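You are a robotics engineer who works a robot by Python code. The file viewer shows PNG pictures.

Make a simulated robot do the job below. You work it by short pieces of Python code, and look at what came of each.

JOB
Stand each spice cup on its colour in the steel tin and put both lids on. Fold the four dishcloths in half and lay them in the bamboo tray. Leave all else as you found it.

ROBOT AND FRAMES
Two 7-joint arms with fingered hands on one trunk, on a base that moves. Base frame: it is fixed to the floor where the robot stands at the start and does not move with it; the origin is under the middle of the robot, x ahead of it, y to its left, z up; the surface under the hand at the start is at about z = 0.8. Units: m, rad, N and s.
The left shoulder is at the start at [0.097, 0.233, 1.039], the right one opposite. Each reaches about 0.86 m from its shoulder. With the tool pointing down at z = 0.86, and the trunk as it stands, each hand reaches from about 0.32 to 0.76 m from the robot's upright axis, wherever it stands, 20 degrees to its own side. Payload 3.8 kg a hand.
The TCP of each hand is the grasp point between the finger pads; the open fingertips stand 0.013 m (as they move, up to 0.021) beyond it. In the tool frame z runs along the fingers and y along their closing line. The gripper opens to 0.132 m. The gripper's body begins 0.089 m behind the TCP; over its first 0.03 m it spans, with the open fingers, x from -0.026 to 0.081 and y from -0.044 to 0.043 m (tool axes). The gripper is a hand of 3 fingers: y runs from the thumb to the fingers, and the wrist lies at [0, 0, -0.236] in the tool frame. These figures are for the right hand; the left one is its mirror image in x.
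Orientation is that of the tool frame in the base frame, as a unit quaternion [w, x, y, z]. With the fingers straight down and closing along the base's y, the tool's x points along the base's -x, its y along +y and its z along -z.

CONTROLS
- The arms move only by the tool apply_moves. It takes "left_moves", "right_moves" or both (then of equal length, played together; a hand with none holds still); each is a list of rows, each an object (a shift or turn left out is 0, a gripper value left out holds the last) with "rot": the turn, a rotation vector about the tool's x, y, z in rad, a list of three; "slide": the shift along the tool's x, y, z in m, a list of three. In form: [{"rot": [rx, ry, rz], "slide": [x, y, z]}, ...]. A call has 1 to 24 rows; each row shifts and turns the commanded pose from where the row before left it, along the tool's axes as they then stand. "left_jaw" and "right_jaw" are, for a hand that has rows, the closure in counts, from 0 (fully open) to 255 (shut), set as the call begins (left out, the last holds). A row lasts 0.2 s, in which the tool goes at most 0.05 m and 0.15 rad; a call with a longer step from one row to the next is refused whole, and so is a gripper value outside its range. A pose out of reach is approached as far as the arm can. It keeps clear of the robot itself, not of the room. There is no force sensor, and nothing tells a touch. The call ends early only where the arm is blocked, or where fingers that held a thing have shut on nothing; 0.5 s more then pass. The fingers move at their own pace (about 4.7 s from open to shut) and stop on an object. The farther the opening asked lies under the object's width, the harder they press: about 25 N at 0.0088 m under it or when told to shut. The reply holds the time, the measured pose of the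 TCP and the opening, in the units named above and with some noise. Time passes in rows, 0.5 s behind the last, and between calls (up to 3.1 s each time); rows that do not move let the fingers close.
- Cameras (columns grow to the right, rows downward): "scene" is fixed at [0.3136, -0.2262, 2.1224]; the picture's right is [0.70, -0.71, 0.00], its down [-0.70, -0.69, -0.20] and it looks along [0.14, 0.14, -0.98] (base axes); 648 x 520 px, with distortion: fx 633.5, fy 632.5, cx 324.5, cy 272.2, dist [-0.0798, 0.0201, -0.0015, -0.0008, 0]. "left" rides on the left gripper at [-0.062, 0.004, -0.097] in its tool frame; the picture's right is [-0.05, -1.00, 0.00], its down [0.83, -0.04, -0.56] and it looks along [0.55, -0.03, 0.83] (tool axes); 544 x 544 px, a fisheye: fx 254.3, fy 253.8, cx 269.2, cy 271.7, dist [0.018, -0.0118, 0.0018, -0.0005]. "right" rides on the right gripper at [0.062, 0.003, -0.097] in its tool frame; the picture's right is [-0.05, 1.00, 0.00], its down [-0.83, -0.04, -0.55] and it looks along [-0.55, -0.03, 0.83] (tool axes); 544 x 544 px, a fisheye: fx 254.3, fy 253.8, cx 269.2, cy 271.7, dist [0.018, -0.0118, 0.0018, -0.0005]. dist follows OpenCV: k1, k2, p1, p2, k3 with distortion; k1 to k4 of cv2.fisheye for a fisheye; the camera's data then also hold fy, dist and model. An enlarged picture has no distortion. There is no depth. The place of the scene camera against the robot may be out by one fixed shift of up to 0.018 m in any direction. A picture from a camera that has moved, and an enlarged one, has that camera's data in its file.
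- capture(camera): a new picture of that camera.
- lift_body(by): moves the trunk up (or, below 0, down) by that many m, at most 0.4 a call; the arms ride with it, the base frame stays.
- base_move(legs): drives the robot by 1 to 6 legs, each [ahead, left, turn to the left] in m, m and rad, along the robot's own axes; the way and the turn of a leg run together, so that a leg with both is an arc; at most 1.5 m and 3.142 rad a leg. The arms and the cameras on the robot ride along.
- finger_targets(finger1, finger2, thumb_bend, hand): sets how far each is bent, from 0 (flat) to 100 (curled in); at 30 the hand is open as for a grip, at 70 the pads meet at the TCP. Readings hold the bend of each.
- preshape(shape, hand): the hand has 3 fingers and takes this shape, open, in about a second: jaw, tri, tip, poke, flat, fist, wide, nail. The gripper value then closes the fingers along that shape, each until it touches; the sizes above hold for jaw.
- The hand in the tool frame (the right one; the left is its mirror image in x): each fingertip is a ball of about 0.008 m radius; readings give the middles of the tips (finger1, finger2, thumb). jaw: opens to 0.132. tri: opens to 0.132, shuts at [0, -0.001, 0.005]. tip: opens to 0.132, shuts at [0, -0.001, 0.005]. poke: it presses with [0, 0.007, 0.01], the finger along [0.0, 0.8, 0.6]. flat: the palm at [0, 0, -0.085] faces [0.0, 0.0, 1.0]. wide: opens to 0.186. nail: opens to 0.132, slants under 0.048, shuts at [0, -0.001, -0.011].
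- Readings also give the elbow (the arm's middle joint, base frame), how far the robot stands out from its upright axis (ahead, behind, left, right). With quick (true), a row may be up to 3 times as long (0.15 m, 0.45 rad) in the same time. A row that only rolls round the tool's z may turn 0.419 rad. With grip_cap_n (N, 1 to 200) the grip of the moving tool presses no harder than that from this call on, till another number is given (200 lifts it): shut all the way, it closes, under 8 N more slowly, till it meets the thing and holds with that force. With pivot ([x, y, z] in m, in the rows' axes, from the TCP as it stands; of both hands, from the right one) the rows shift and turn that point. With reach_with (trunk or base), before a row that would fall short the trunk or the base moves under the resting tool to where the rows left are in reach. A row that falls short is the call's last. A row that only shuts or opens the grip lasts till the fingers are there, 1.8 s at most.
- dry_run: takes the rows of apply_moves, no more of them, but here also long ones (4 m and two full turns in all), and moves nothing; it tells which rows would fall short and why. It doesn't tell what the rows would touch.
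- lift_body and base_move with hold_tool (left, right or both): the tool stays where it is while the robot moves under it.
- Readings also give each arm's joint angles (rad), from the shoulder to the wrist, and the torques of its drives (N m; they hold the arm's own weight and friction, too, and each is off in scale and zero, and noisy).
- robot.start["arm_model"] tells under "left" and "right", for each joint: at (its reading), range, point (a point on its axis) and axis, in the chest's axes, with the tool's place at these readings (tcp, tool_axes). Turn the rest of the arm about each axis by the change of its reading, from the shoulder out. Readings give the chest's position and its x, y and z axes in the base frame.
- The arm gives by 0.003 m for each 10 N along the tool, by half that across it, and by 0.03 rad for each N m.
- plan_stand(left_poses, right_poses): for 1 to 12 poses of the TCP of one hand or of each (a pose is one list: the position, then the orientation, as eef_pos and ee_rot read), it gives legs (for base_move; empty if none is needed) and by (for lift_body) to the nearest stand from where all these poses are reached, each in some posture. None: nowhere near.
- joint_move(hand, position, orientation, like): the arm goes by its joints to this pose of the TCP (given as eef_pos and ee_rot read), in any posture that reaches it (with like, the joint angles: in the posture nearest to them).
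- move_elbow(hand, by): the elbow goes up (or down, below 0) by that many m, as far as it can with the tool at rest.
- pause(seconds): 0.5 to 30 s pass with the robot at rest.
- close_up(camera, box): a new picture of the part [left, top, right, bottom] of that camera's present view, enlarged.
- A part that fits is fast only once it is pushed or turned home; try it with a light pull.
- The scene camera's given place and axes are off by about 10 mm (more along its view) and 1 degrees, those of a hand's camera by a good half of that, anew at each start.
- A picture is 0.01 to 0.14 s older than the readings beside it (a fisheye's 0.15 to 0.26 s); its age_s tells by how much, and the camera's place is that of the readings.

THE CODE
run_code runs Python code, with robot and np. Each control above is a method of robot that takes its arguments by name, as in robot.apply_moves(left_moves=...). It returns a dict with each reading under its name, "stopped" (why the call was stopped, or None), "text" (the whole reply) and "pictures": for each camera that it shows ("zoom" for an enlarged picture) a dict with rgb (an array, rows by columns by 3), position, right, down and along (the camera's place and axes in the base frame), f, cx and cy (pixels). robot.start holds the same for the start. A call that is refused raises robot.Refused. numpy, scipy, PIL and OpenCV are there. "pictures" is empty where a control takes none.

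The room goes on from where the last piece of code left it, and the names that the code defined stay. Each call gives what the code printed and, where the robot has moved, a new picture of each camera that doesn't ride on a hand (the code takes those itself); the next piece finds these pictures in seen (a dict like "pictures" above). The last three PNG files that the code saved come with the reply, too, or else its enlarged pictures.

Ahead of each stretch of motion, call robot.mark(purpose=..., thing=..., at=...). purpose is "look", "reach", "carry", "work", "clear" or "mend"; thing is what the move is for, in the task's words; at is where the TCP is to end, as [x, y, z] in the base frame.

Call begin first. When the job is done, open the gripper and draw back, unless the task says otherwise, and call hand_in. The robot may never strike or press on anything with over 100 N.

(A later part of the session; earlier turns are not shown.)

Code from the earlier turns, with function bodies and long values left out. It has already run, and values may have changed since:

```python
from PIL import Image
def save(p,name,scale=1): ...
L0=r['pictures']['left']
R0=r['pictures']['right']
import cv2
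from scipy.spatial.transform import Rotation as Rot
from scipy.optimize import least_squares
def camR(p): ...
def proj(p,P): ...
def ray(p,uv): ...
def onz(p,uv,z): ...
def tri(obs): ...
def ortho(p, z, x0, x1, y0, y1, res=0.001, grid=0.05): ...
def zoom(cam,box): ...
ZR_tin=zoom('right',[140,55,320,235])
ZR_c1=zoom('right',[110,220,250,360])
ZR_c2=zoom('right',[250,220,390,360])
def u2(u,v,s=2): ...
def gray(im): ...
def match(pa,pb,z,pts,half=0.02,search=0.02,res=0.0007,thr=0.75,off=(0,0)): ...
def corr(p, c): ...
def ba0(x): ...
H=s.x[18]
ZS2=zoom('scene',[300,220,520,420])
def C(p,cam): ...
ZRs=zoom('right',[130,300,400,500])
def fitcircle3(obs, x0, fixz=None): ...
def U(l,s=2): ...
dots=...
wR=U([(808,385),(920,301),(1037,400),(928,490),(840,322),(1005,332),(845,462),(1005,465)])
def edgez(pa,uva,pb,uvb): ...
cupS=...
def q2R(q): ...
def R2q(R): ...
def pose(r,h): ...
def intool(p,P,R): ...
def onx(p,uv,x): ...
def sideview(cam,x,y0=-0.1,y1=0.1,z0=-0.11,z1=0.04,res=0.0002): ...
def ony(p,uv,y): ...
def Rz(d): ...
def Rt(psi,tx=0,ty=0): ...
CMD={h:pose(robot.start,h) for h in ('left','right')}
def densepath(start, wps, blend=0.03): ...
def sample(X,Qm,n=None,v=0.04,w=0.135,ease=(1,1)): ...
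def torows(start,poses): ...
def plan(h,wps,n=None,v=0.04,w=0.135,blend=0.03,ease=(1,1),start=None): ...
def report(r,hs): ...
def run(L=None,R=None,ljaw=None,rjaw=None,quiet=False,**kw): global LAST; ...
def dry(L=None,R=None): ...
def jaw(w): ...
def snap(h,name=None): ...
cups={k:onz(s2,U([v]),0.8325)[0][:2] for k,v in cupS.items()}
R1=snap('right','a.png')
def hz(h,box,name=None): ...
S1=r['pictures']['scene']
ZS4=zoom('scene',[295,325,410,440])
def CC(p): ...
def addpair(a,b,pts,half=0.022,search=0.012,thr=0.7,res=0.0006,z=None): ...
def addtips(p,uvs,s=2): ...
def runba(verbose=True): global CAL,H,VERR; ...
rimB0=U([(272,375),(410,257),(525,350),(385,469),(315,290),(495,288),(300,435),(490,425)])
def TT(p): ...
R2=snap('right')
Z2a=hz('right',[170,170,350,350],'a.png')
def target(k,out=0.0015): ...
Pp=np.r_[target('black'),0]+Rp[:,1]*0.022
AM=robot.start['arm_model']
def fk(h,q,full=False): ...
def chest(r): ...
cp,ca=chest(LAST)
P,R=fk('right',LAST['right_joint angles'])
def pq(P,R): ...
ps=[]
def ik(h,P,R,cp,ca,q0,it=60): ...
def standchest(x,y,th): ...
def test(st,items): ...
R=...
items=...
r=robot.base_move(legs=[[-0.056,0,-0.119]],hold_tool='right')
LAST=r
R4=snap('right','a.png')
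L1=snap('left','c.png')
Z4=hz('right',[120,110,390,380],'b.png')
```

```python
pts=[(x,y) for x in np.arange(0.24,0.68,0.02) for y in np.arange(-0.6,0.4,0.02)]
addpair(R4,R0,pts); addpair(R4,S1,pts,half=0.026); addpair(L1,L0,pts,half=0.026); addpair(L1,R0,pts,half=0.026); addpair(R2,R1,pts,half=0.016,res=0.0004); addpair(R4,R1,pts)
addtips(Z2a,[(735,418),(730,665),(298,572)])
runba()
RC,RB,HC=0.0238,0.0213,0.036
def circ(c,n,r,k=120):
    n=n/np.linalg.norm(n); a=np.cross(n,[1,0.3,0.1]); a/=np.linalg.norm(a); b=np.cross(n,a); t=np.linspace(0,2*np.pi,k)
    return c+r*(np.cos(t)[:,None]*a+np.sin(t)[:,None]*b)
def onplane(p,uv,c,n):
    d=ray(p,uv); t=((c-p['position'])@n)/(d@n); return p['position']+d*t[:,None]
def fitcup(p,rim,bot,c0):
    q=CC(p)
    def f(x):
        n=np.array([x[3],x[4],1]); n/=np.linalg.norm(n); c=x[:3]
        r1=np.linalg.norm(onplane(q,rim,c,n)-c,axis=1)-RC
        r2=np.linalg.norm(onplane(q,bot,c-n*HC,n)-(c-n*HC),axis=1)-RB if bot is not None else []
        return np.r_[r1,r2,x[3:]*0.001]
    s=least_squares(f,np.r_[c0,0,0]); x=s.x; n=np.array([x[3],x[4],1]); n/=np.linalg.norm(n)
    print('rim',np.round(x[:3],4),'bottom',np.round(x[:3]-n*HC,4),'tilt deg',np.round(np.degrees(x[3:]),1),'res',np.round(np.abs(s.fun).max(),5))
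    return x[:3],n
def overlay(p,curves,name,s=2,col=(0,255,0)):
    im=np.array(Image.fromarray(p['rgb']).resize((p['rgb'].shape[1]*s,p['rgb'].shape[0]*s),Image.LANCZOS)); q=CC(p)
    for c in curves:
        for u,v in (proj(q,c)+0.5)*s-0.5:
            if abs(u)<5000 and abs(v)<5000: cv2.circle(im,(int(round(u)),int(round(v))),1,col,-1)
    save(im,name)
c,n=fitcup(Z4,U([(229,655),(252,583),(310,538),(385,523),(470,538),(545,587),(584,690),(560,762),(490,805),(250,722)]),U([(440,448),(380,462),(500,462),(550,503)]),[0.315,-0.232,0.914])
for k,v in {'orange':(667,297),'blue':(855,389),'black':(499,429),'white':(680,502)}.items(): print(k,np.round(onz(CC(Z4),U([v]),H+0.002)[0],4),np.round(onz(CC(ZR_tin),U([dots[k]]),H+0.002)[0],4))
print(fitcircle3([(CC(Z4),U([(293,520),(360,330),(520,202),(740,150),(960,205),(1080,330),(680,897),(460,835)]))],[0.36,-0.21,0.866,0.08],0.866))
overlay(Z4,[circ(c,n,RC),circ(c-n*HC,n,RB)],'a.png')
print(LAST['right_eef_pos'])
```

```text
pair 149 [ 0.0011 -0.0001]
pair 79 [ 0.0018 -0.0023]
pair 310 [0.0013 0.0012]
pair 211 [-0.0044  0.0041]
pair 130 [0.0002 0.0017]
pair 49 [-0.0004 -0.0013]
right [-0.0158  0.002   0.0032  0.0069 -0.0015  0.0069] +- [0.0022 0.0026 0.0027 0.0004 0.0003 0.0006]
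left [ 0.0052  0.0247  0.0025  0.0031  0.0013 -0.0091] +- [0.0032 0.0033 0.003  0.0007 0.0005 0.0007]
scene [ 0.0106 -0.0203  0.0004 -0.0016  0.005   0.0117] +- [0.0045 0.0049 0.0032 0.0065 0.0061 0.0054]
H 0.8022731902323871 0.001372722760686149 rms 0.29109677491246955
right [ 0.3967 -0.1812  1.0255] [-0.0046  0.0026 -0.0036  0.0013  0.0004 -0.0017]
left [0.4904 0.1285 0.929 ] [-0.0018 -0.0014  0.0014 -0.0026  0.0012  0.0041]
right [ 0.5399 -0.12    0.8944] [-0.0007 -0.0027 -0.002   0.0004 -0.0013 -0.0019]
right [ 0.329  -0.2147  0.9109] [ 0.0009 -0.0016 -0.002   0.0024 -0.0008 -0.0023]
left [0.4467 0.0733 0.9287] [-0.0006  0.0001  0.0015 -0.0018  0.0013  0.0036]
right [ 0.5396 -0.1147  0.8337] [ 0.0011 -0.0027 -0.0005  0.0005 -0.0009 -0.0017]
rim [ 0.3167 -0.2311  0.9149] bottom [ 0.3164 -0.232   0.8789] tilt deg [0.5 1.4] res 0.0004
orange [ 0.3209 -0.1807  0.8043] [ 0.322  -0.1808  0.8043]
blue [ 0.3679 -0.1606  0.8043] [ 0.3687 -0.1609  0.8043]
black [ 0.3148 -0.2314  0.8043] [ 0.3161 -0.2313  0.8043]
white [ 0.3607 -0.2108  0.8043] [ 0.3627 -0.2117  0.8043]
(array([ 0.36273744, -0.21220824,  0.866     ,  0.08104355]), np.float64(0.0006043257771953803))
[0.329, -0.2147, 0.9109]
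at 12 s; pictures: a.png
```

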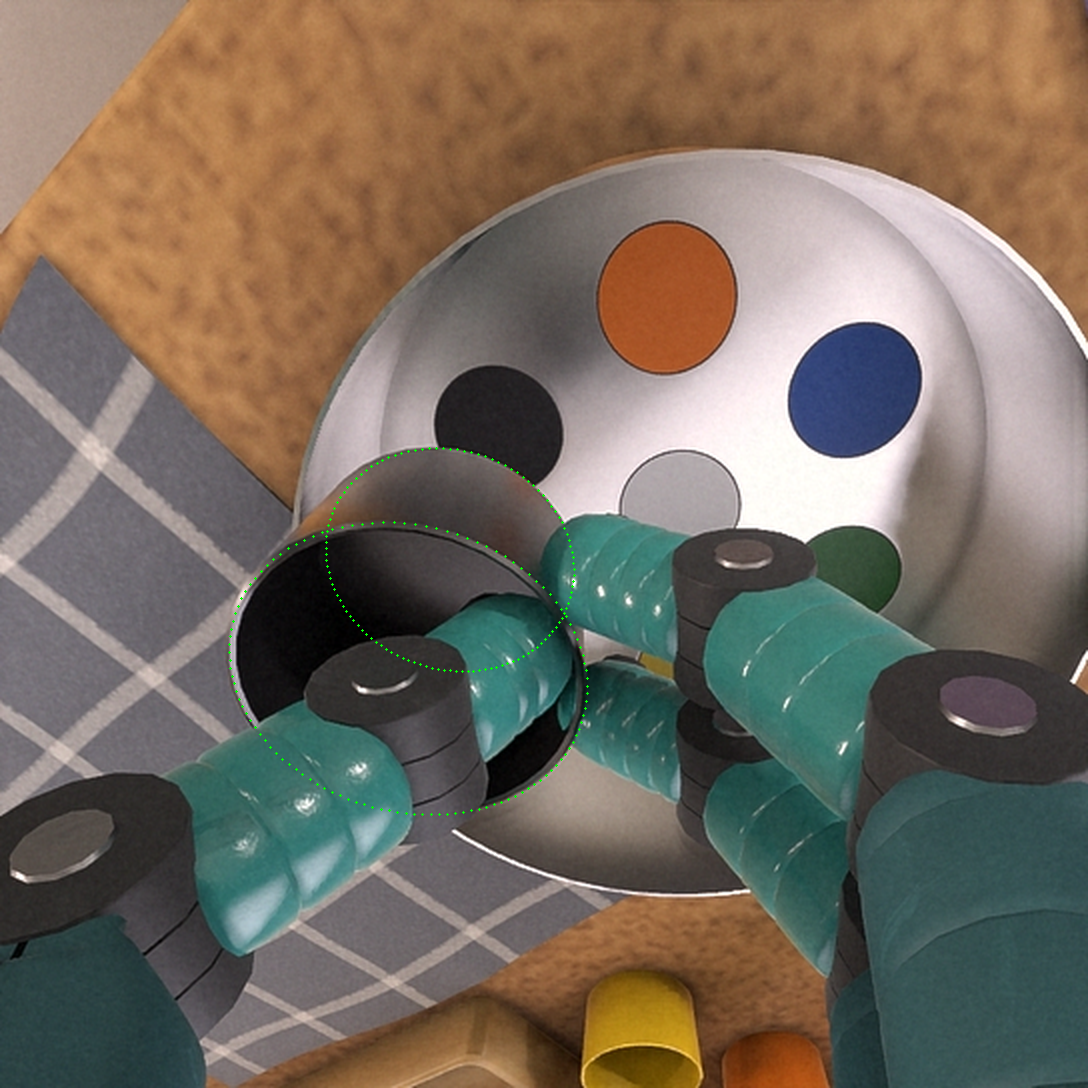

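```python
P0,R0_=CMD['right']
Pp=P0+np.array([-0.0025,0.0,0]); Pp[2]=0.8362
robot.mark(purpose='carry',thing='black spice cup',at=Pp.tolist())
r=run(R=plan('right',[(Pp+[0,0,0.06],R0_),(Pp,R0_)],v=0.018))
Za=hz('right',[120,110,390,380],'a.png')
robot.mark(purpose='clear',thing='black spice cup',at=Pp.tolist())
r=run(R=[CMD['right']],rjaw=jaw(0.016))
Zb=hz('right',[120,110,390,380],'b.png')
print(r['right_fingertips'])
s2=CC(ZS2)
for k,v in cupS.items(): print(k,np.round(onz(s2,U([v]),H+HC)[0],4))
rimsR0={'white':(ZR_c1,wR),'black':(ZR_c2,rimB0),
 'yellow':(ZR_c1,U([(191,372),(270,316),(427,430),(345,503),(370,348),(235,462)])),
 'orange':(ZR_c1,U([(375,650),(455,593),(584,680),(505,742),(545,620),(415,712)])),
 'green':(ZR_c2,U([(695,420),(845,302),(950,385),(805,507),(750,335),(905,465)])),
 'red':(ZR_c2,U([(120,712),(230,632),(340,710),(232,792),(155,652),(305,655)])),
 'blue':(ZR_c2,U([(439,738),(560,651),(658,718),(540,807),(480,675),(625,778)]))}
for k,(p,uv) in rimsR0.items(): print(k,np.round(fitcircle3([(CC(p),uv)],[*cups[k],0.838,0.024],H+HC)[0],4))
```

```text
6 rows
right pos [ 0.3264 -0.2142  0.8368] err [0.     0.0014 0.0006] rerr [-0.002  0.001 -0.004] w 0.0 q [2.325, 1.347, -1.674, 2.269, 1.785, -1.321, 0.372]
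t 13.2 stopped None chest [-0.0061, -0.0025, 1.0303]
1 rows
right pos [ 0.3268 -0.2141  0.8365] err [0.0004 0.0015 0.0003] rerr [-0.001  0.003 -0.002] w 0.0158 q [2.325, 1.346, -1.674, 2.267, 1.785, -1.323, 0.37]
t 14.6 stopped None chest [-0.0059, -0.0024, 1.0303]
[[0.013, 0.0158, 0.0046], [-0.0121, 0.0164, 0.005], [-0.0003, -0.0166, 0.0034]]
green [ 0.537  -0.0518  0.8383]
blue [ 0.6201 -0.0975  0.8383]
red [ 0.6109 -0.1664  0.8383]
black [ 0.5237 -0.1332  0.8383]
white [ 0.5236 -0.2414  0.8383]
orange [ 0.5946 -0.3573  0.8383]
yellow [ 0.5205 -0.3712  0.8383]
white [ 0.5237 -0.239   0.838   0.024 ]
black [ 0.5231 -0.1301  0.838   0.0237]
yellow [ 0.5205 -0.3676  0.838   0.0237]
orange [ 0.5948 -0.354   0.838   0.0239]
green [ 0.5371 -0.0485  0.838   0.0239]
red [ 0.6118 -0.1637  0.838   0.0239]
blue [ 0.6208 -0.0939  0.838   0.0238]
at 15 s; pictures: scene, a.png, b.png
```

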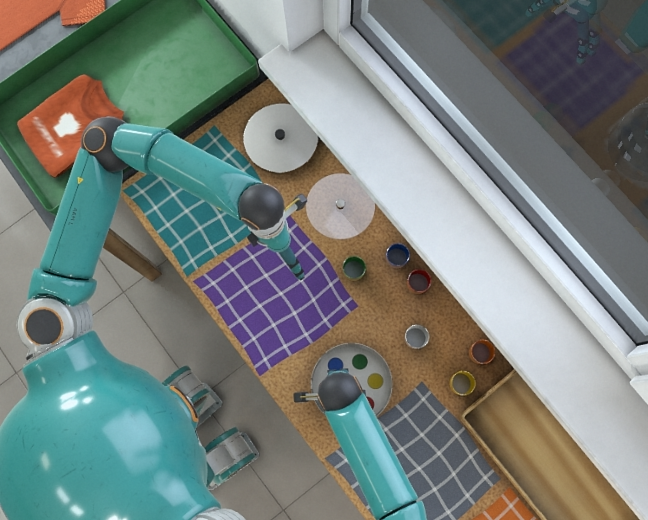

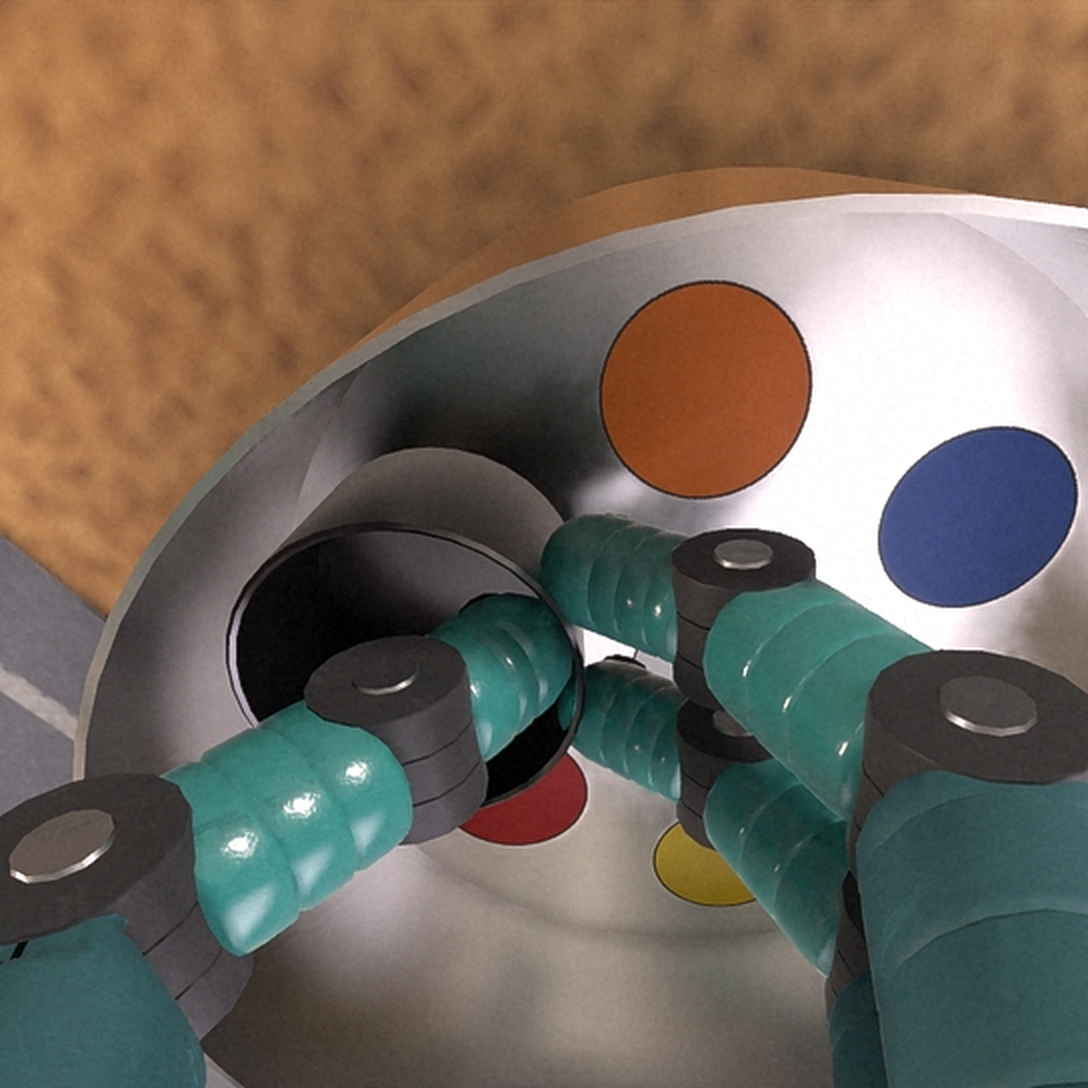

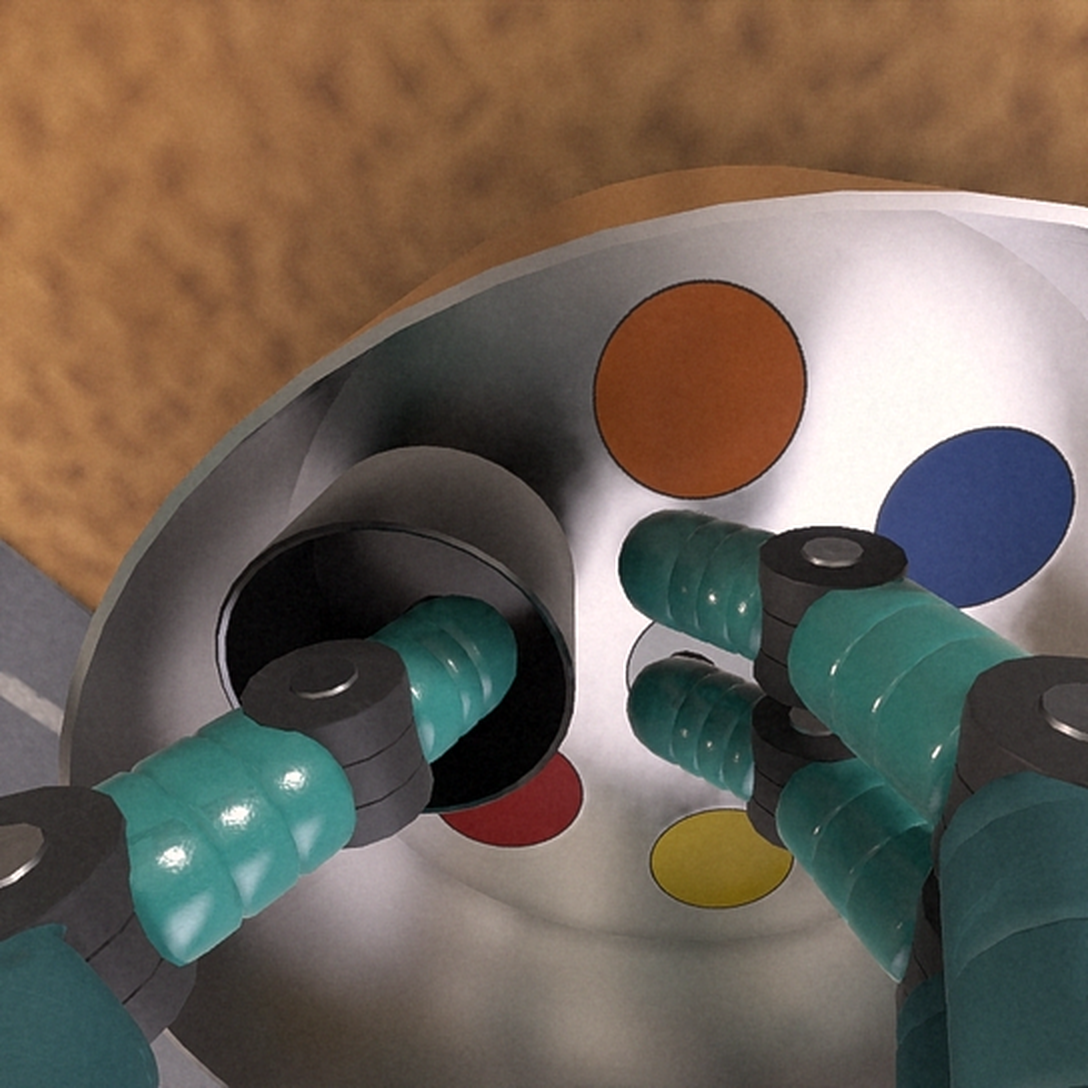

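```python
def shift(a,b,u,v,h=25,s=12):
    u,v=int(u/2),int(v/2); A=gray(a['rgb'])[v-h:v+h,u-h:u+h]; B=gray(b['rgb'])[max(v-h-s,0):v+h+s,max(u-h-s,0):u+h+s]
    M=cv2.matchTemplate(B,A,cv2.TM_CCOEFF_NORMED); _,mx,_,(c,r)=cv2.minMaxLoc(M); return c-(u-h-max(u-h-s,0)),r-(v-h-max(v-h-s,0)),round(mx,2)
print([shift(Za,Zb,*k) for k in ((100,100),(400,90),(900,90),(90,350))], [shift(Za,Zb,*k,h=40) for k in ((760,330),(990,480))])
for k,v in {'orange':(700,389),'blue':(975,517),'yellow':(722,858)}.items():
    print(k,[np.round(onz(CC(Zb),U([v]),z)[0][:2],4) for z in (0.804,0.806,0.808)])
c,n=fitcup(Zb,U([(215,645),(245,575),(305,535),(375,521),(460,538),(535,590),(574,690),(550,760),(470,806)]),U([(430,447),(370,461),(490,461),(545,505)]),[0.315,-0.232,0.84])
```

```text
[(-3, -1, 0.92), (-2, 0, 0.93), (-1, 0, 0.94), (-3, 0, 0.93)] [(-2, 0, 0.99), (-1, 0, 0.99)]
orange [array([ 0.3203, -0.1806]), array([ 0.3198, -0.1804]), array([ 0.3193, -0.1802])]
blue [array([ 0.368 , -0.1602]), array([ 0.3667, -0.1604]), array([ 0.3654, -0.1605])]
yellow [array([ 0.4034, -0.2432]), array([ 0.4015, -0.2419]), array([ 0.3997, -0.2407])]
rim [ 0.3133 -0.2317  0.8403] bottom [ 0.3129 -0.2325  0.8043] tilt deg [0.6 1.2] res 0.00036
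at 15 s; pictures: none, as the robot has not moved
```

```python
TIN=np.array([0.3613,-0.2115]); ANG={'green':23.1,'blue':83.1,'orange':143.1,'black':203.1,'red':263.1,'yellow':323.1}
DOT={k:TIN+0.0515*np.array([np.cos(np.radians(a)),np.sin(np.radians(a))]) for k,a in ANG.items()}; DOT['white']=TIN.copy()
cups.update({'white':np.array([0.5237,-0.239]),'yellow':np.array([0.5205,-0.3676]),'orange':np.array([0.5948,-0.354]),'green':np.array([0.5371,-0.0485]),'red':np.array([0.6118,-0.1637]),'blue':np.array([0.6208,-0.0939])})
def sync(*hs):
    for h in hs or ('left','right'): CMD[h]=pose(LAST,h)
def up(P,z): return np.array([P[0],P[1],z])
def mix(Ra,Rb,t): return Ra@Rot.from_rotvec(Rot.from_matrix(Ra.T@Rb).as_rotvec()*t).as_matrix()
def gripP(k,psi,z=0.834): return np.r_[cups[k],z]+Rt(psi)[:,1]*0.0215
def placeP(k,psi,z=0.8362): return np.r_[target(k,0.001),z]+Rt(psi)[:,1]*0.021
def reach_cup(k,psi):
    sync('right'); P0,Ra=CMD['right']; Rg=Rt(psi); Pg=gripP(k,psi)
    pl=plan('right',[(up(P0,0.885),Ra),(up(P0*0.8+Pg*0.2,0.92),mix(Ra,Rg,0.2)),(up(Pg,0.895),Rg),(up(Pg,0.86),Rg)],v=0.04,blend=0.025,ease=(1,0))
    pl+=plan('right',[(Pg,Rg)],start=pl[-1],n=3)
    robot.mark(purpose='reach',thing=k+' spice cup',at=Pg.tolist())
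    return run(R=pl)
def shut(h='right',cap=10):
    return run(**({'R':[CMD[h]],'rjaw':255} if h=='right' else {'L':[CMD[h]],'ljaw':255}),grip_cap_n=cap,quiet=True)
def carry_cup(k,psi,zh=0.911):
    sync('right'); P0,Ra=CMD['right']; Rp=Rt(psi); Pp=placeP(k,psi)
    pl=plan('right',[(up(P0,0.915),Ra),(up(Pp,zh+0.018),Rp),(up(Pp,zh),Rp)],v=0.038,blend=0.04)
    robot.mark(purpose='carry',thing=k+' spice cup',at=Pp.tolist())
    return run(R=pl)
r=reach_cup('yellow',23)
Za=hz('right',[120,110,390,380],'a.png')
```

```text
14 rows
right pos [ 0.512  -0.3481  0.8338] err [-0.0001 -0.0003 -0.0002] rerr [-0.     0.002  0.001] w 0.0155 q [2.15, 1.23, -1.614, 1.407, 1.82, -1.436, -1.478]
t 17.7 stopped None chest [-0.0059, -0.0027, 1.0308]
at 18 s; pictures: scene, a.png
```

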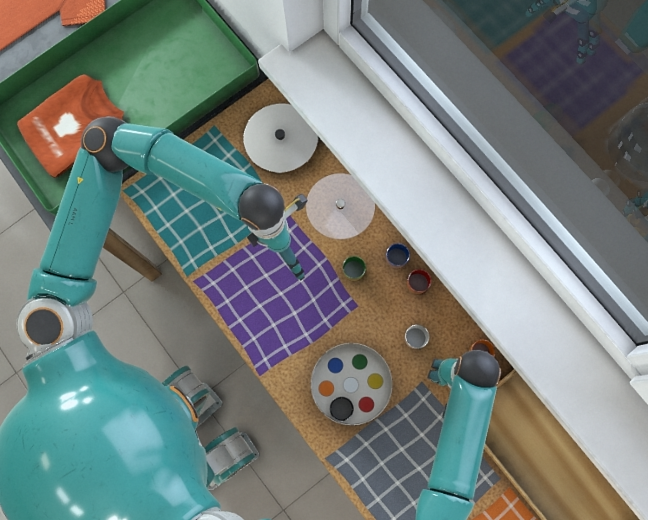

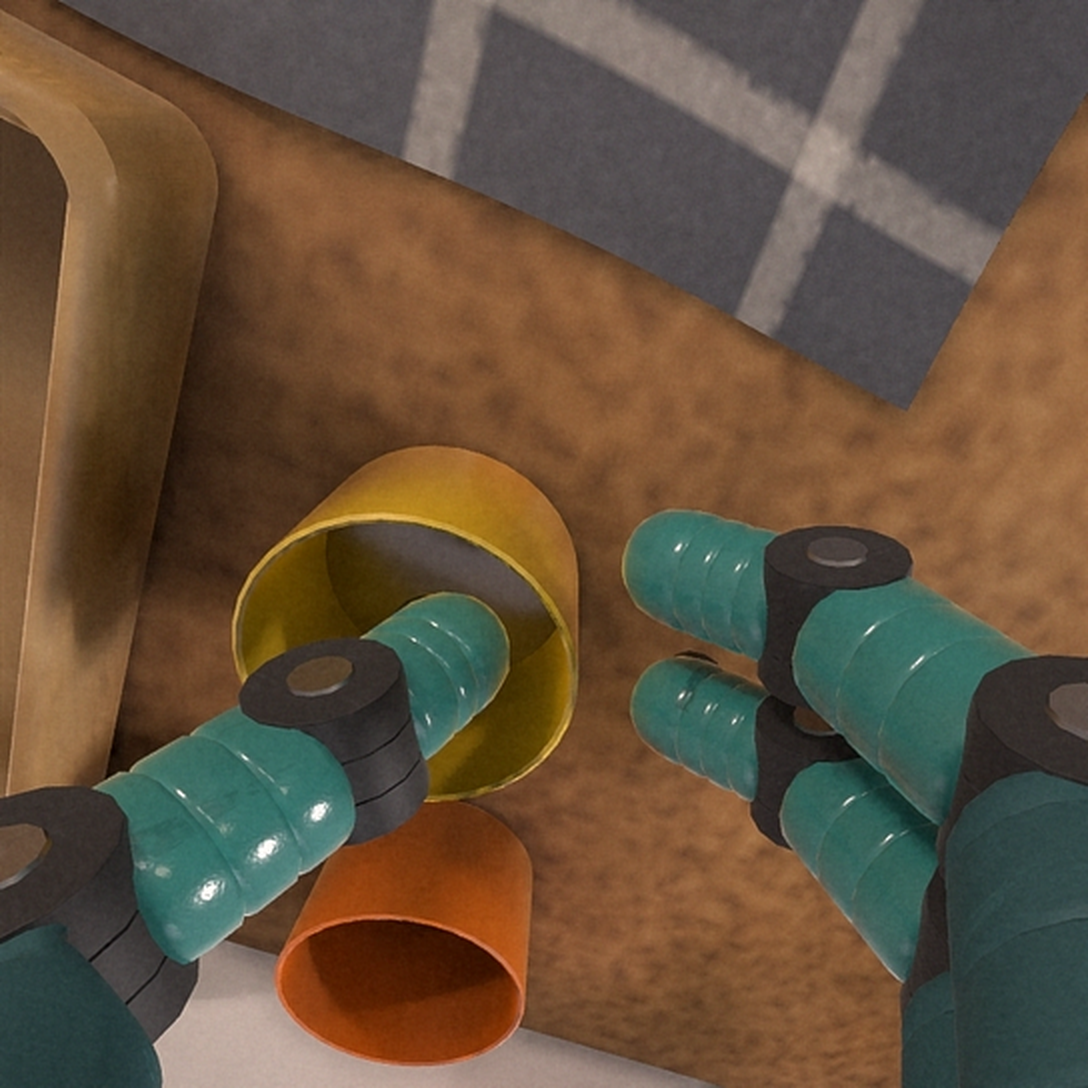

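```python
R5=snap('right'); ZY=Za
r=shut(); print(r['right_fingertips'])
r=carry_cup('yellow',23)
R6=snap('right')
Za=hz('right',[120,110,390,380],'a.png')
```

```text
[[0.0119, 0.0067, 0.0054], [-0.0124, 0.0072, 0.0055], [-0.0006, -0.0071, 0.0042]]
9 rows
right pos [ 0.3947 -0.2243  0.9107] err [-0.0004 -0.0006 -0.0003] rerr [ 0.     0.    -0.001] w 0.0 q [2.36, 1.293, -1.541, 1.955, 1.92, -1.517, -0.946]
t 21.1 stopped None chest [-0.0059, -0.0027, 1.0307]
at 21 s; pictures: scene, a.png
```

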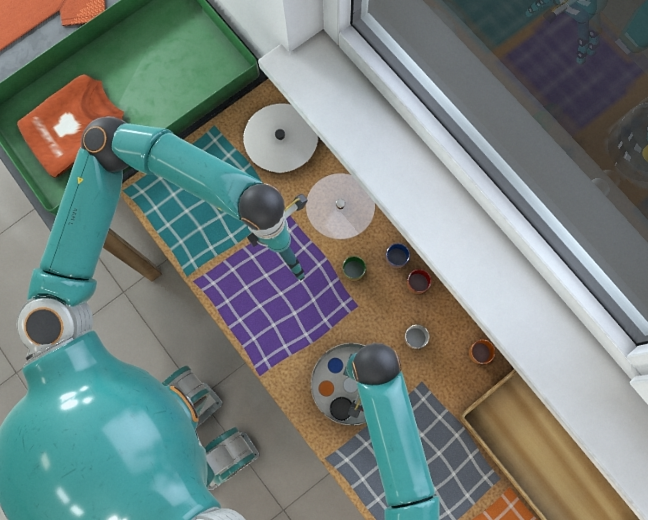

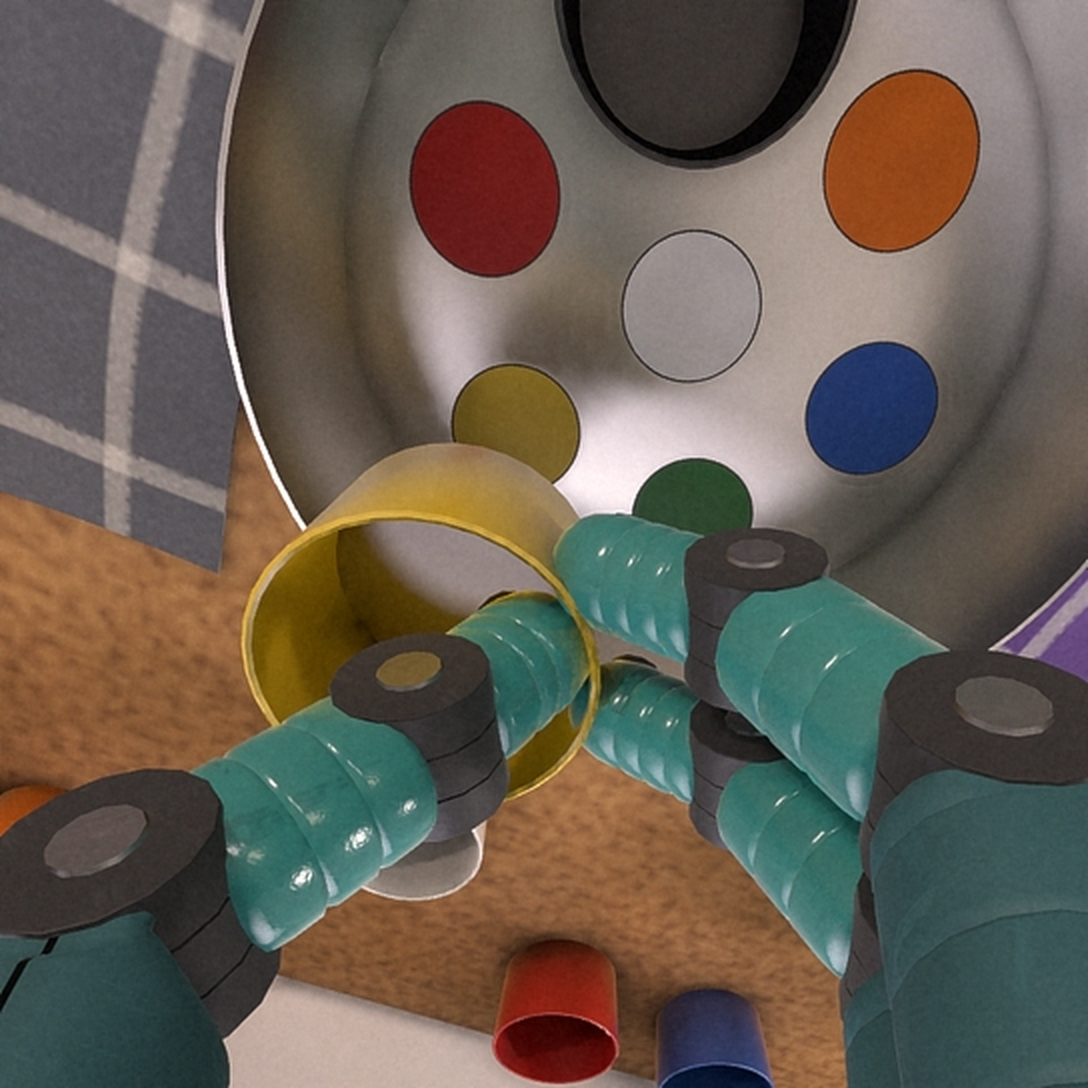

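```python
c,n=fitcup(Za,U([(242,640),(268,567),(325,524),(395,510),(480,526),(555,575),(600,680),(578,752),(510,800),(272,720)]),U([(455,444),(395,456),(515,458),(560,495)]),[0.40,-0.243,0.914])
D={k:onz(CC(Za),U([v]),0.805)[0][:2] for k,v in {'red':(485,189),'orange':(901,161),'white':(692,306),'yellow':(516,427),'blue':(872,408)}.items()}
off=np.mean([D[k]-DOT[k] for k in D],0); print({k:np.round(D[k]-DOT[k],4) for k in D},off)
def setdown(k,c,n,off,z=0.8362,w=0.016,out=0.001):
    sync('right'); P0,Ra=CMD['right']
    d=target(k,out)+off-(c-n*HC*0.4)[:2]; print('shift',np.round(d,4)); assert np.linalg.norm(d)<0.008
    Pp=np.r_[P0[:2]+d,z]
    robot.mark(purpose='carry',thing=k+' spice cup',at=Pp.tolist())
    r=run(R=plan('right',[(up(Pp,P0[2]-0.012),Ra),(Pp,Ra)],v=0.018))
    a=hz('right',[120,110,390,380],'a.png')
    robot.mark(purpose='clear',thing=k+' spice cup',at=Pp.tolist())
    r=run(R=[CMD['right']],rjaw=jaw(w),quiet=True)
    b=hz('right',[120,110,390,380],'b.png'); return a,b
Za,Zb=setdown('yellow',c,n,off)
```

```text
rim [ 0.4019 -0.2422  0.9143] bottom [ 0.403  -0.2417  0.8784] tilt deg [-1.8 -0.7] res 0.00043
{'red': array([-0.0008,  0.0016]), 'orange': array([-0.0005,  0.0004]), 'white': array([-0.001,  0.001]), 'yellow': array([-0.0017,  0.0014]), 'blue': array([-0.001 ,  0.0008])} [-0.00099489  0.00102916]
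shift [-0.0001  0.    ]
6 rows
right pos [ 0.3949 -0.2238  0.8367] err [0.0003 0.0005 0.0005] rerr [0.002 0.    0.   ] w 0.0 q [2.25, 1.271, -1.614, 2.007, 1.792, -1.372, -0.909]
t 22.6 stopped None chest [-0.0057, -0.0023, 1.0295]
at 24 s; pictures: scene, a.png, b.png
```

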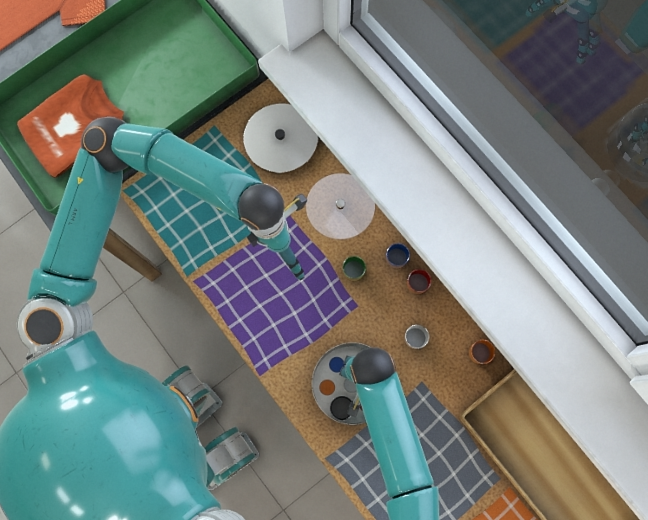

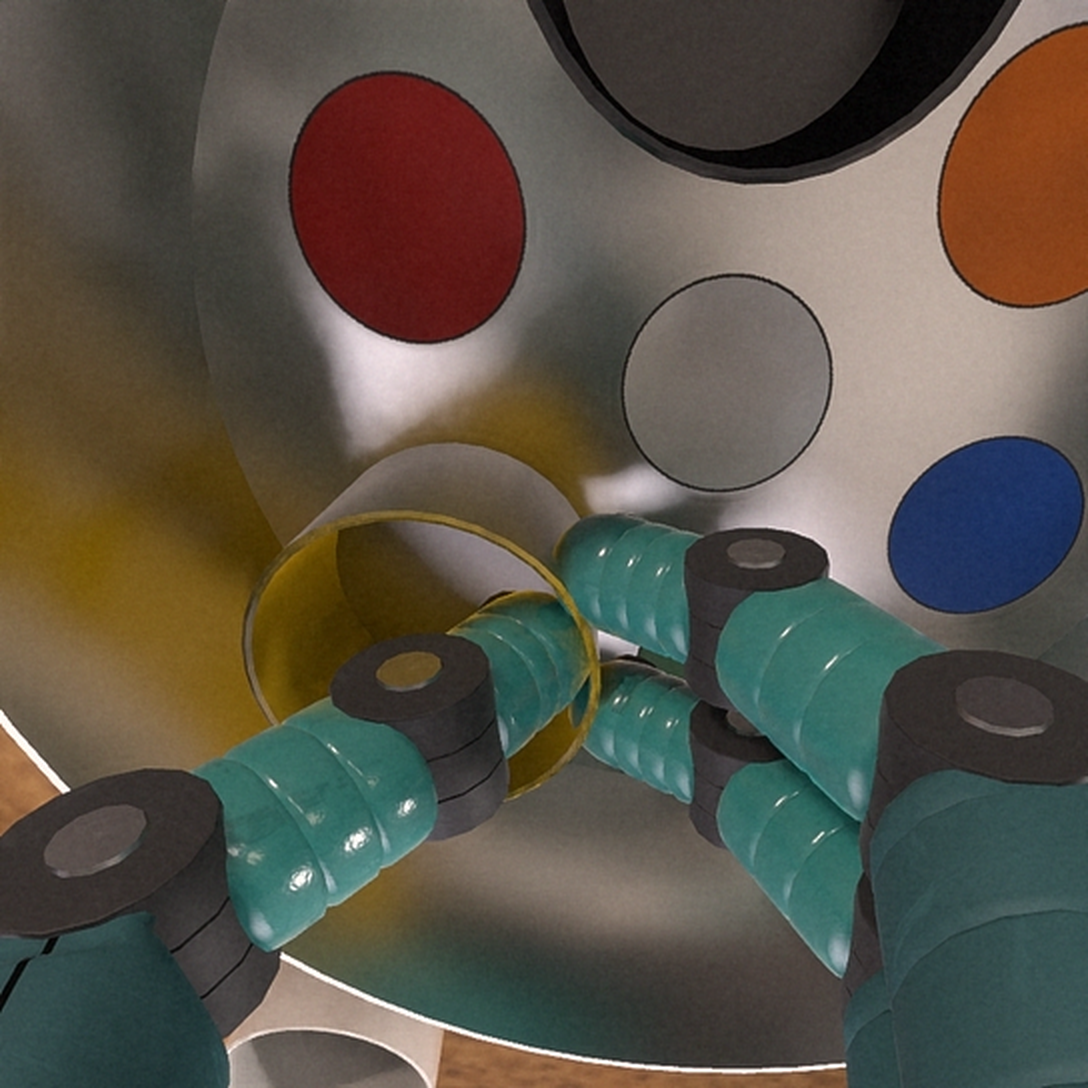

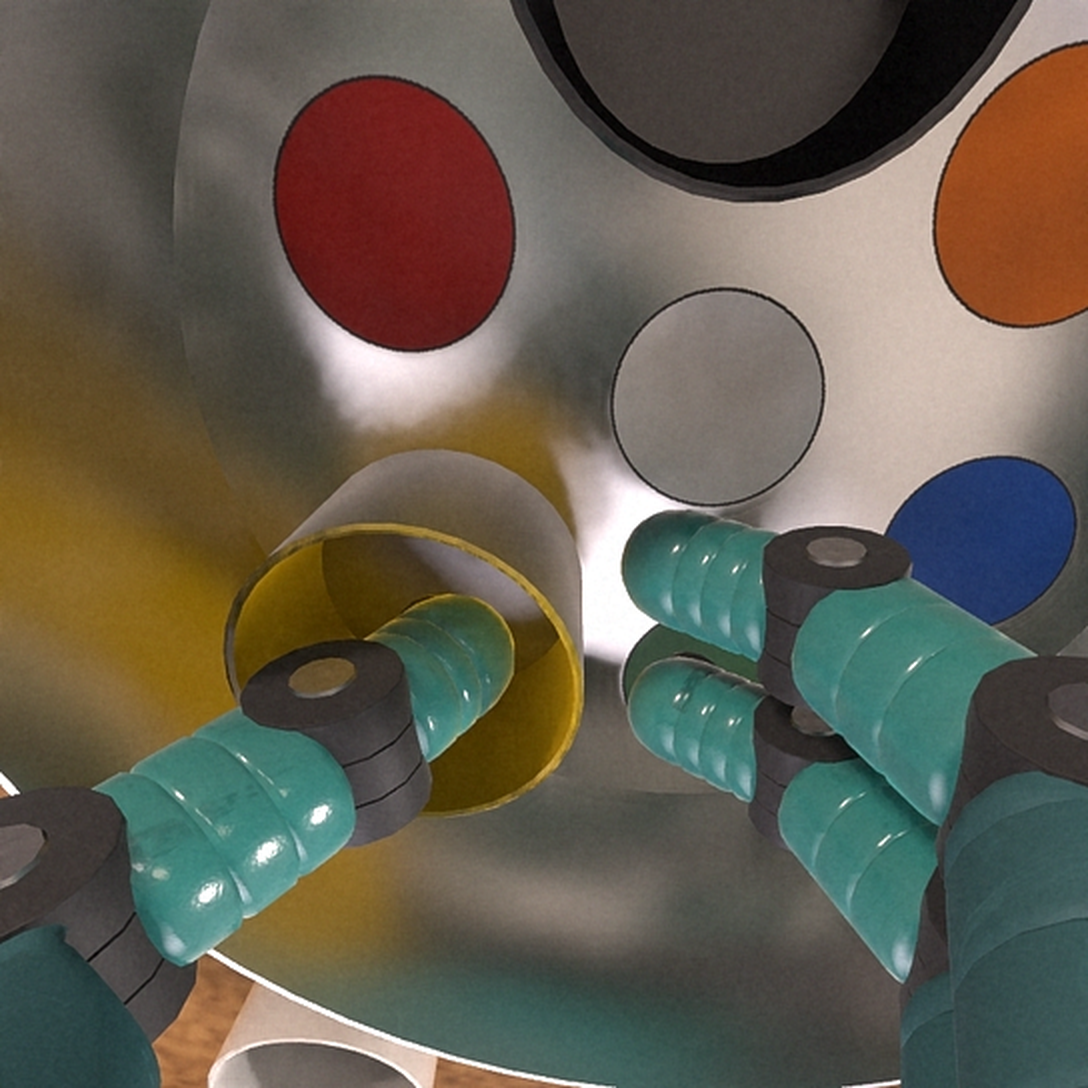

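```python
print(Za['tool'][0],Zb['tool'][0],Rot.from_matrix(Zb['tool'][1]@Za['tool'][1].T).as_rotvec(), LAST['chest position'])
for p,dd,w in ((Za,{'red':(407,207),'white':(727,382),'blue':(985,524)},(335,1028)),(Zb,{'red':(394,213),'white':(718,396),'blue':(981,544)},(315,1039))):
    print({k:np.round(onz(CC(p),U([v]),0.805)[0][:2]-DOT[k],4) for k,v in dd.items()}, np.round(onz(CC(p),U([w]),0.839)[0],4))
Zc=hz('right',[120,110,390,380]); print([shift(Zb,Zc,*k,h=40) for k in ((760,330),(450,300))])
z=zoom('scene',[295,325,410,440]); z['hand']='scene'; save(z,'a.png',2)
print([shift(ZS4,z,*k,h=40) for k in ((360,380),(300,560),(200,800))])
R7=snap('right','b.png')
```

```text
[ 0.3949 -0.2238  0.8367] [ 0.3946 -0.2233  0.8364] [-0.00391999 -0.000796    0.        ] [-0.0057, -0.0022, 1.0294]
{'red': array([-0.0014,  0.0011]), 'white': array([-0.0014,  0.    ]), 'blue': array([-0.0013, -0.0005])} [ 0.4931 -0.2408  0.839 ]
{'red': array([-0.0006, -0.0002]), 'white': array([ 0.0003, -0.0005]), 'blue': array([0.0014, 0.0005])} [ 0.4968 -0.2438  0.839 ]
[(0, 0, 0.99), (0, 0, 1.0)]
[(5, -2, 0.93), (3, -2, 0.95), (0, 0, 0.98)]
at 24 s; pictures: a.png, b.png
```

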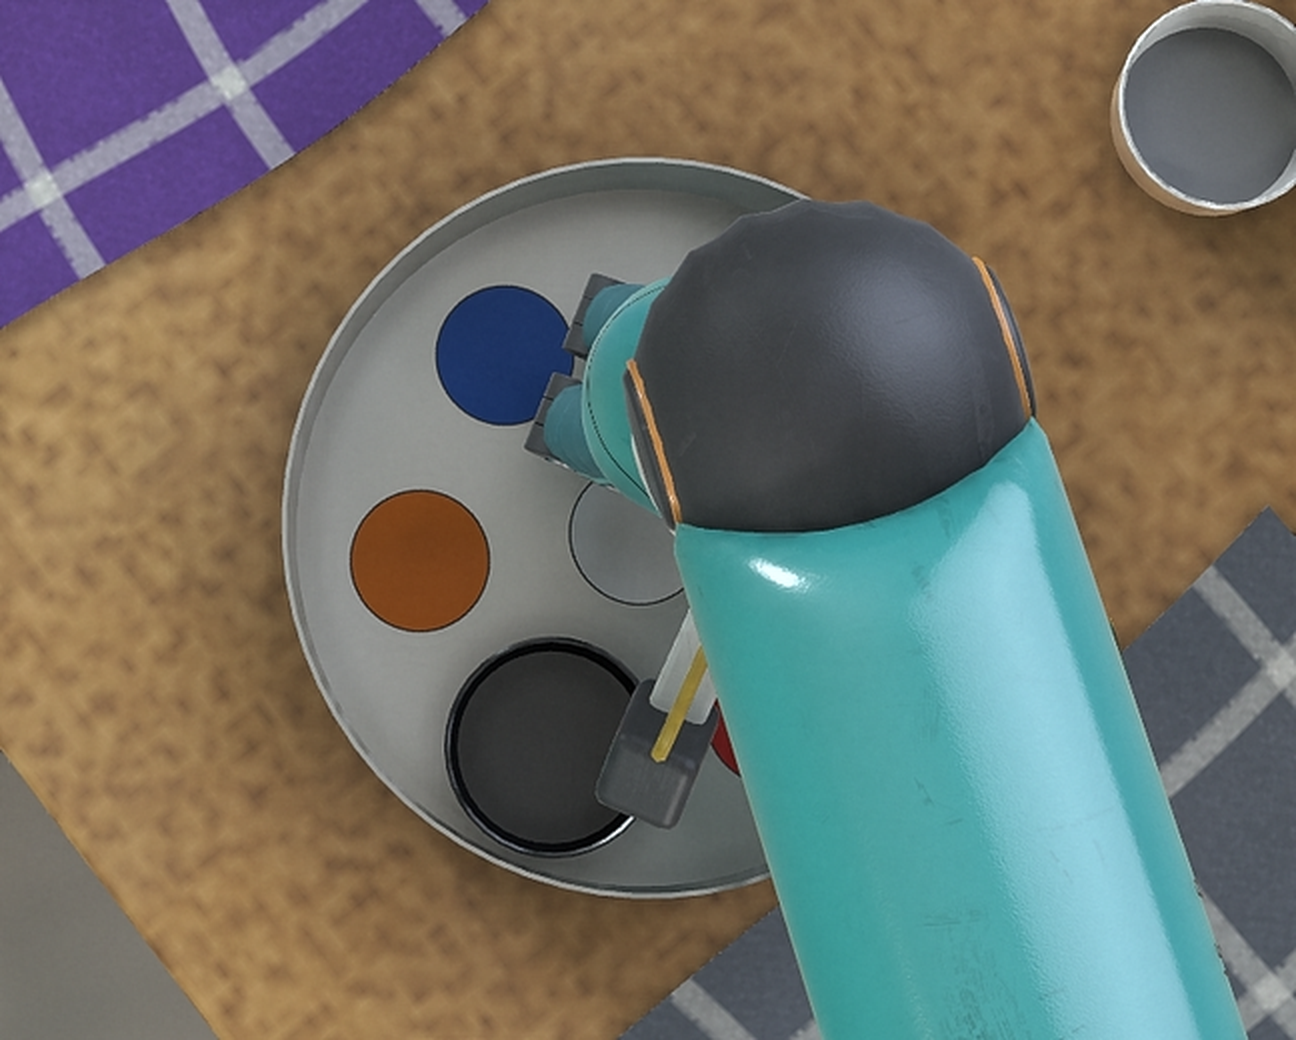

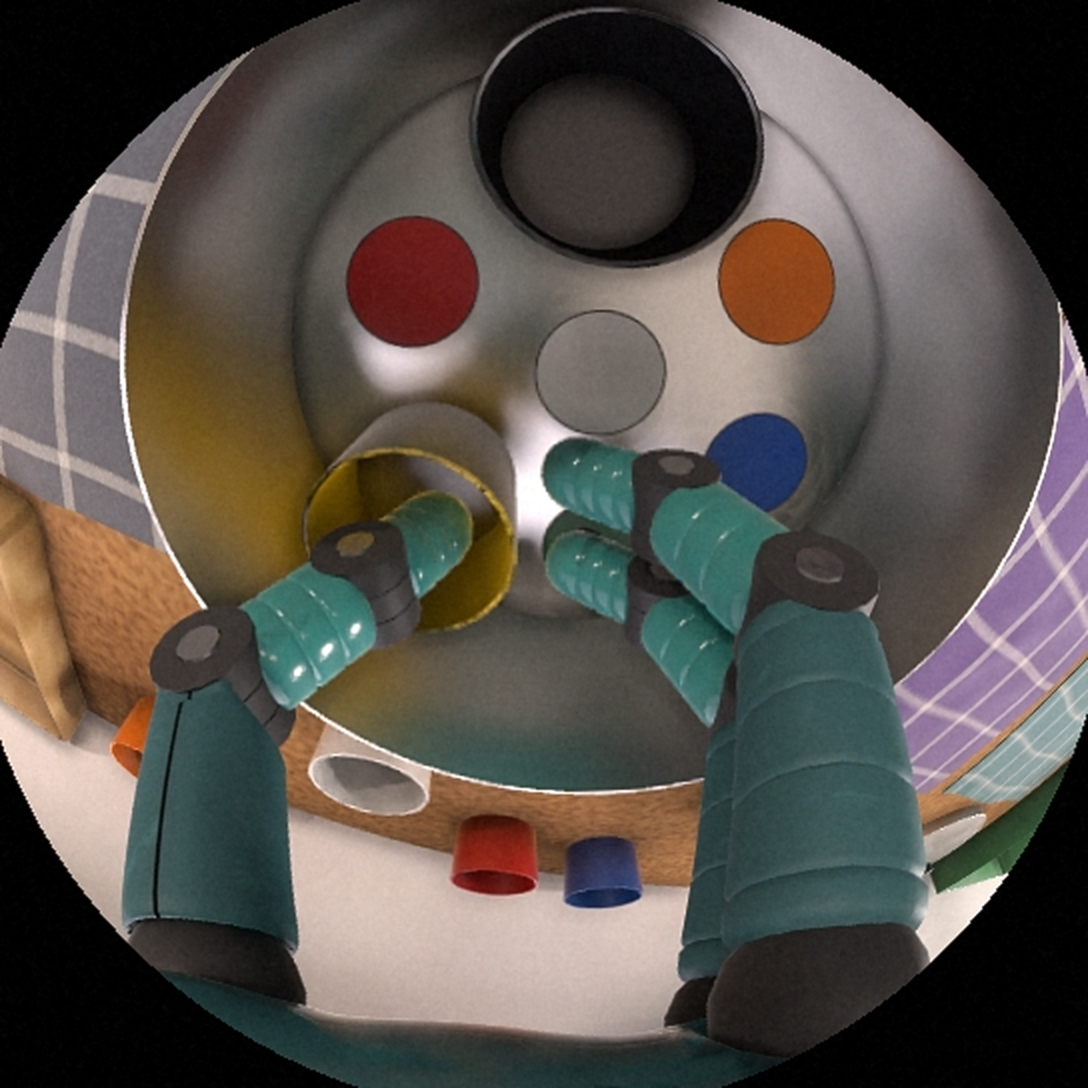

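```python
def handpts(h,w):
    # spheres (x,y,z,r) of the hand in the tool frame
    t=np.clip(w/0.132,0,1); S=[]
    J=np.array([[0.028,-0.095],[0.046+0.012*t,-0.044-0.006*t],[0.025+0.043*t,-0.017-0.004*t],[0.008+w/2,0.0045]]); rr=[0.014,0.013,0.011,0.008]
    for x,sg in ((0.012,1),(-0.012,1),(0,-1)):
        for i in range(3):
            for u in np.linspace(0,1,5):
                p=J[i]*(1-u)+J[i+1]*u; S.append([x,sg*p[0],p[1],rr[i]*(1-u)+rr[i+1]*u])
    for z in (-0.11,-0.125,-0.14):
        for y in (-0.018,0,0.018): S.append([0,y,z,0.028])
    for z in (-0.16,-0.18,-0.21,-0.236): S.append([0,0,z,0.038])
    S+=[[-0.035,0,-0.125,0.014],[-0.035,0,-0.145,0.014],[0.066,0,-0.106,0.018],[0.07,0,-0.125,0.018],[0.04,0,-0.125,0.014]]
    S=np.array(S)
    if h=='left': S[:,0]*=-1
    return S
def clear_sill(h,poses,w):
    S=handpts(h,w); out=[]
    for P,R in poses:
        X=P+S[:,:3]@R.T; u=(0.637+0.12*X[:,1]-X[:,0])*0.993
        dz=np.maximum(np.maximum(0.950-X[:,2],X[:,2]-0.982),0)
        d=np.hypot(np.maximum(u,0),dz)-S[:,3]; dw=np.where(X[:,2]<0.96,u+0.052-S[:,3],1)
        out.append(min(d.min(),dw.min()))
    return np.round(np.array(out)*1000).astype(int)
def clear_tin(h,poses,w):
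    S=handpts(h,w); out=[]
    for P,R in poses:
        X=P+S[:,:3]@R.T; rho=np.linalg.norm(X[:,:2]-TIN,axis=1)
        out.append((np.hypot(rho-0.0795,np.maximum(X[:,2]-0.869,0))-S[:,3]-0.001).min())
    return np.round(np.array(out)*1000).astype(int)
print('tin now',clear_tin('right',[pose(LAST,'right')],0.016))
TIN=TIN+[0.0015,-0.0005]; DOT={k:v+[0.0015,-0.0005] for k,v in DOT.items()}
NT=np.array([np.cos(np.radians(-6.8)),np.sin(np.radians(-6.8)),0])
def reach_back(k,psi,tx,ty=0,z=0.832):
    sync('right'); P0,Ra=CMD['right']; Rg=Rt(psi,tx,ty); Pg=gripP(k,psi,z)
    A=Pg+[0,0,0.028]-NT*0.005; B=Pg+[0,0,0.07]-NT*0.055
    pl=plan('right',[(up(P0,0.885)+Ra[:,1]*[1,1,0]*0.004,Ra),(up(P0*0.8+B*0.2,0.92),mix(Ra,Rg,0.2)),(B,Rg),(A,Rg)],v=0.04,blend=0.02,ease=(1,0))
    pl+=plan('right',[(Pg,Rg)],start=pl[-1],n=3)
    print('sill',clear_sill('right',pl,0.016),'tin',clear_tin('right',pl,0.016))
    return pl
pl=reach_back('red',83,18)
sync('left'); pL=plan('left',[([0.53,0.14,0.935],Rt(83,15))],n=len(pl))
print(clear_sill('left',pL,0.12))
dry(L=pL,R=pl)
```

```text
tin now [-4]
sill [170 172 157 138 121 104  88  73  58  44  18   8  12  17  17] tin [ 8 26 31 36 33 29 32 41 50 58 63 78 78 79 80]
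[122 120 119 118 119 120 110  99  88  79  70  62  55  50  48]
every row is in reach
left fingertips at the last pose, as now bent (base frame): [[0.462, 0.161, 0.911], [0.459, 0.137, 0.911], [0.603, 0.131, 0.951]]
right fingertips at the last pose, as now bent (base frame): [[0.576, -0.172, 0.822], [0.579, -0.148, 0.822], [0.608, -0.164, 0.833]]
at 24 s; pictures: scene
```

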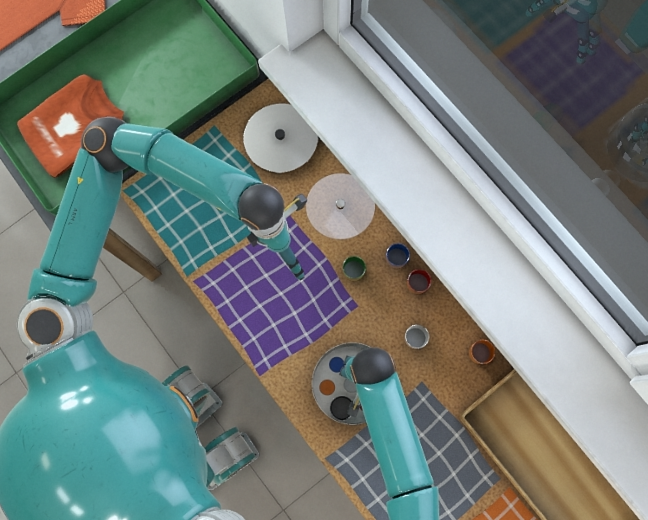

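```python
for z in (0.945,0.95,0.955,0.96):
    o=[]
    for p,uv in ((R1,U([(305,952),(500,945),(680,912)])),(ZRs,U([(120,332),(900,359)])),(ZS2,U([(538,0),(1296,897)]))):
        A=onz(CC(p),uv,z); o.append(np.round(np.mean(A[:,0]-0.12*A[:,1]),4))
    print(z,o)
def reach_back(k,psi,tx,ty=0,z=0.832):
    sync('right'); P0,Ra=CMD['right']; Rg=Rt(psi,tx,ty); Pg=gripP(k,psi,z)
    A=Pg-Rg[:,2]*0.024; B=Pg+[0,0,0.06]-NT*0.07
    pl=plan('right',[(up(P0,0.885)+Ra[:,1]*[1,1,0]*0.004,Ra),(up(P0*0.75+B*0.25,0.92),mix(Ra,Rg,0.25)),(B,Rg),(A,Rg)],v=0.038,blend=0.02,ease=(1,0))
    pl+=plan('right',[(Pg,Rg)],start=pl[-1],n=3)
    print('sill',clear_sill('right',pl,0.016),'tin',clear_tin('right',pl,0.016))
    return pl
pl=reach_back('red',83,20)
print(np.round([p[0] for p in pl],3))
```

```text
0.945 [np.float64(0.6706), np.float64(0.6559), np.float64(0.638)]
0.95 [np.float64(0.6511), np.float64(0.6473), np.float64(0.6367)]
0.955 [np.float64(0.6317), np.float64(0.6386), np.float64(0.6354)]
0.96 [np.float64(0.6122), np.float64(0.6299), np.float64(0.6341)]
sill [170 172 159 142 126 111  96  83  70  56  29  16  18  22  20] tin [ 8 26 29 36 32 25 24 31 37 43 51 73 74 78 80]
[[ 0.394 -0.222  0.853]
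 [ 0.396 -0.219  0.884]
 [ 0.411 -0.212  0.904]
 [ 0.427 -0.205  0.918]
 [ 0.442 -0.197  0.915]
 [ 0.457 -0.188  0.911]
 [ 0.472 -0.18   0.906]
 [ 0.487 -0.172  0.902]
 [ 0.502 -0.163  0.897]
 [ 0.519 -0.155  0.892]
 [ 0.551 -0.156  0.874]
 [ 0.582 -0.16   0.855]
 [ 0.585 -0.16   0.848]
 [ 0.589 -0.161  0.837]
 [ 0.59  -0.161  0.832]]
at 24 s; pictures: none, as the robot has not moved
```

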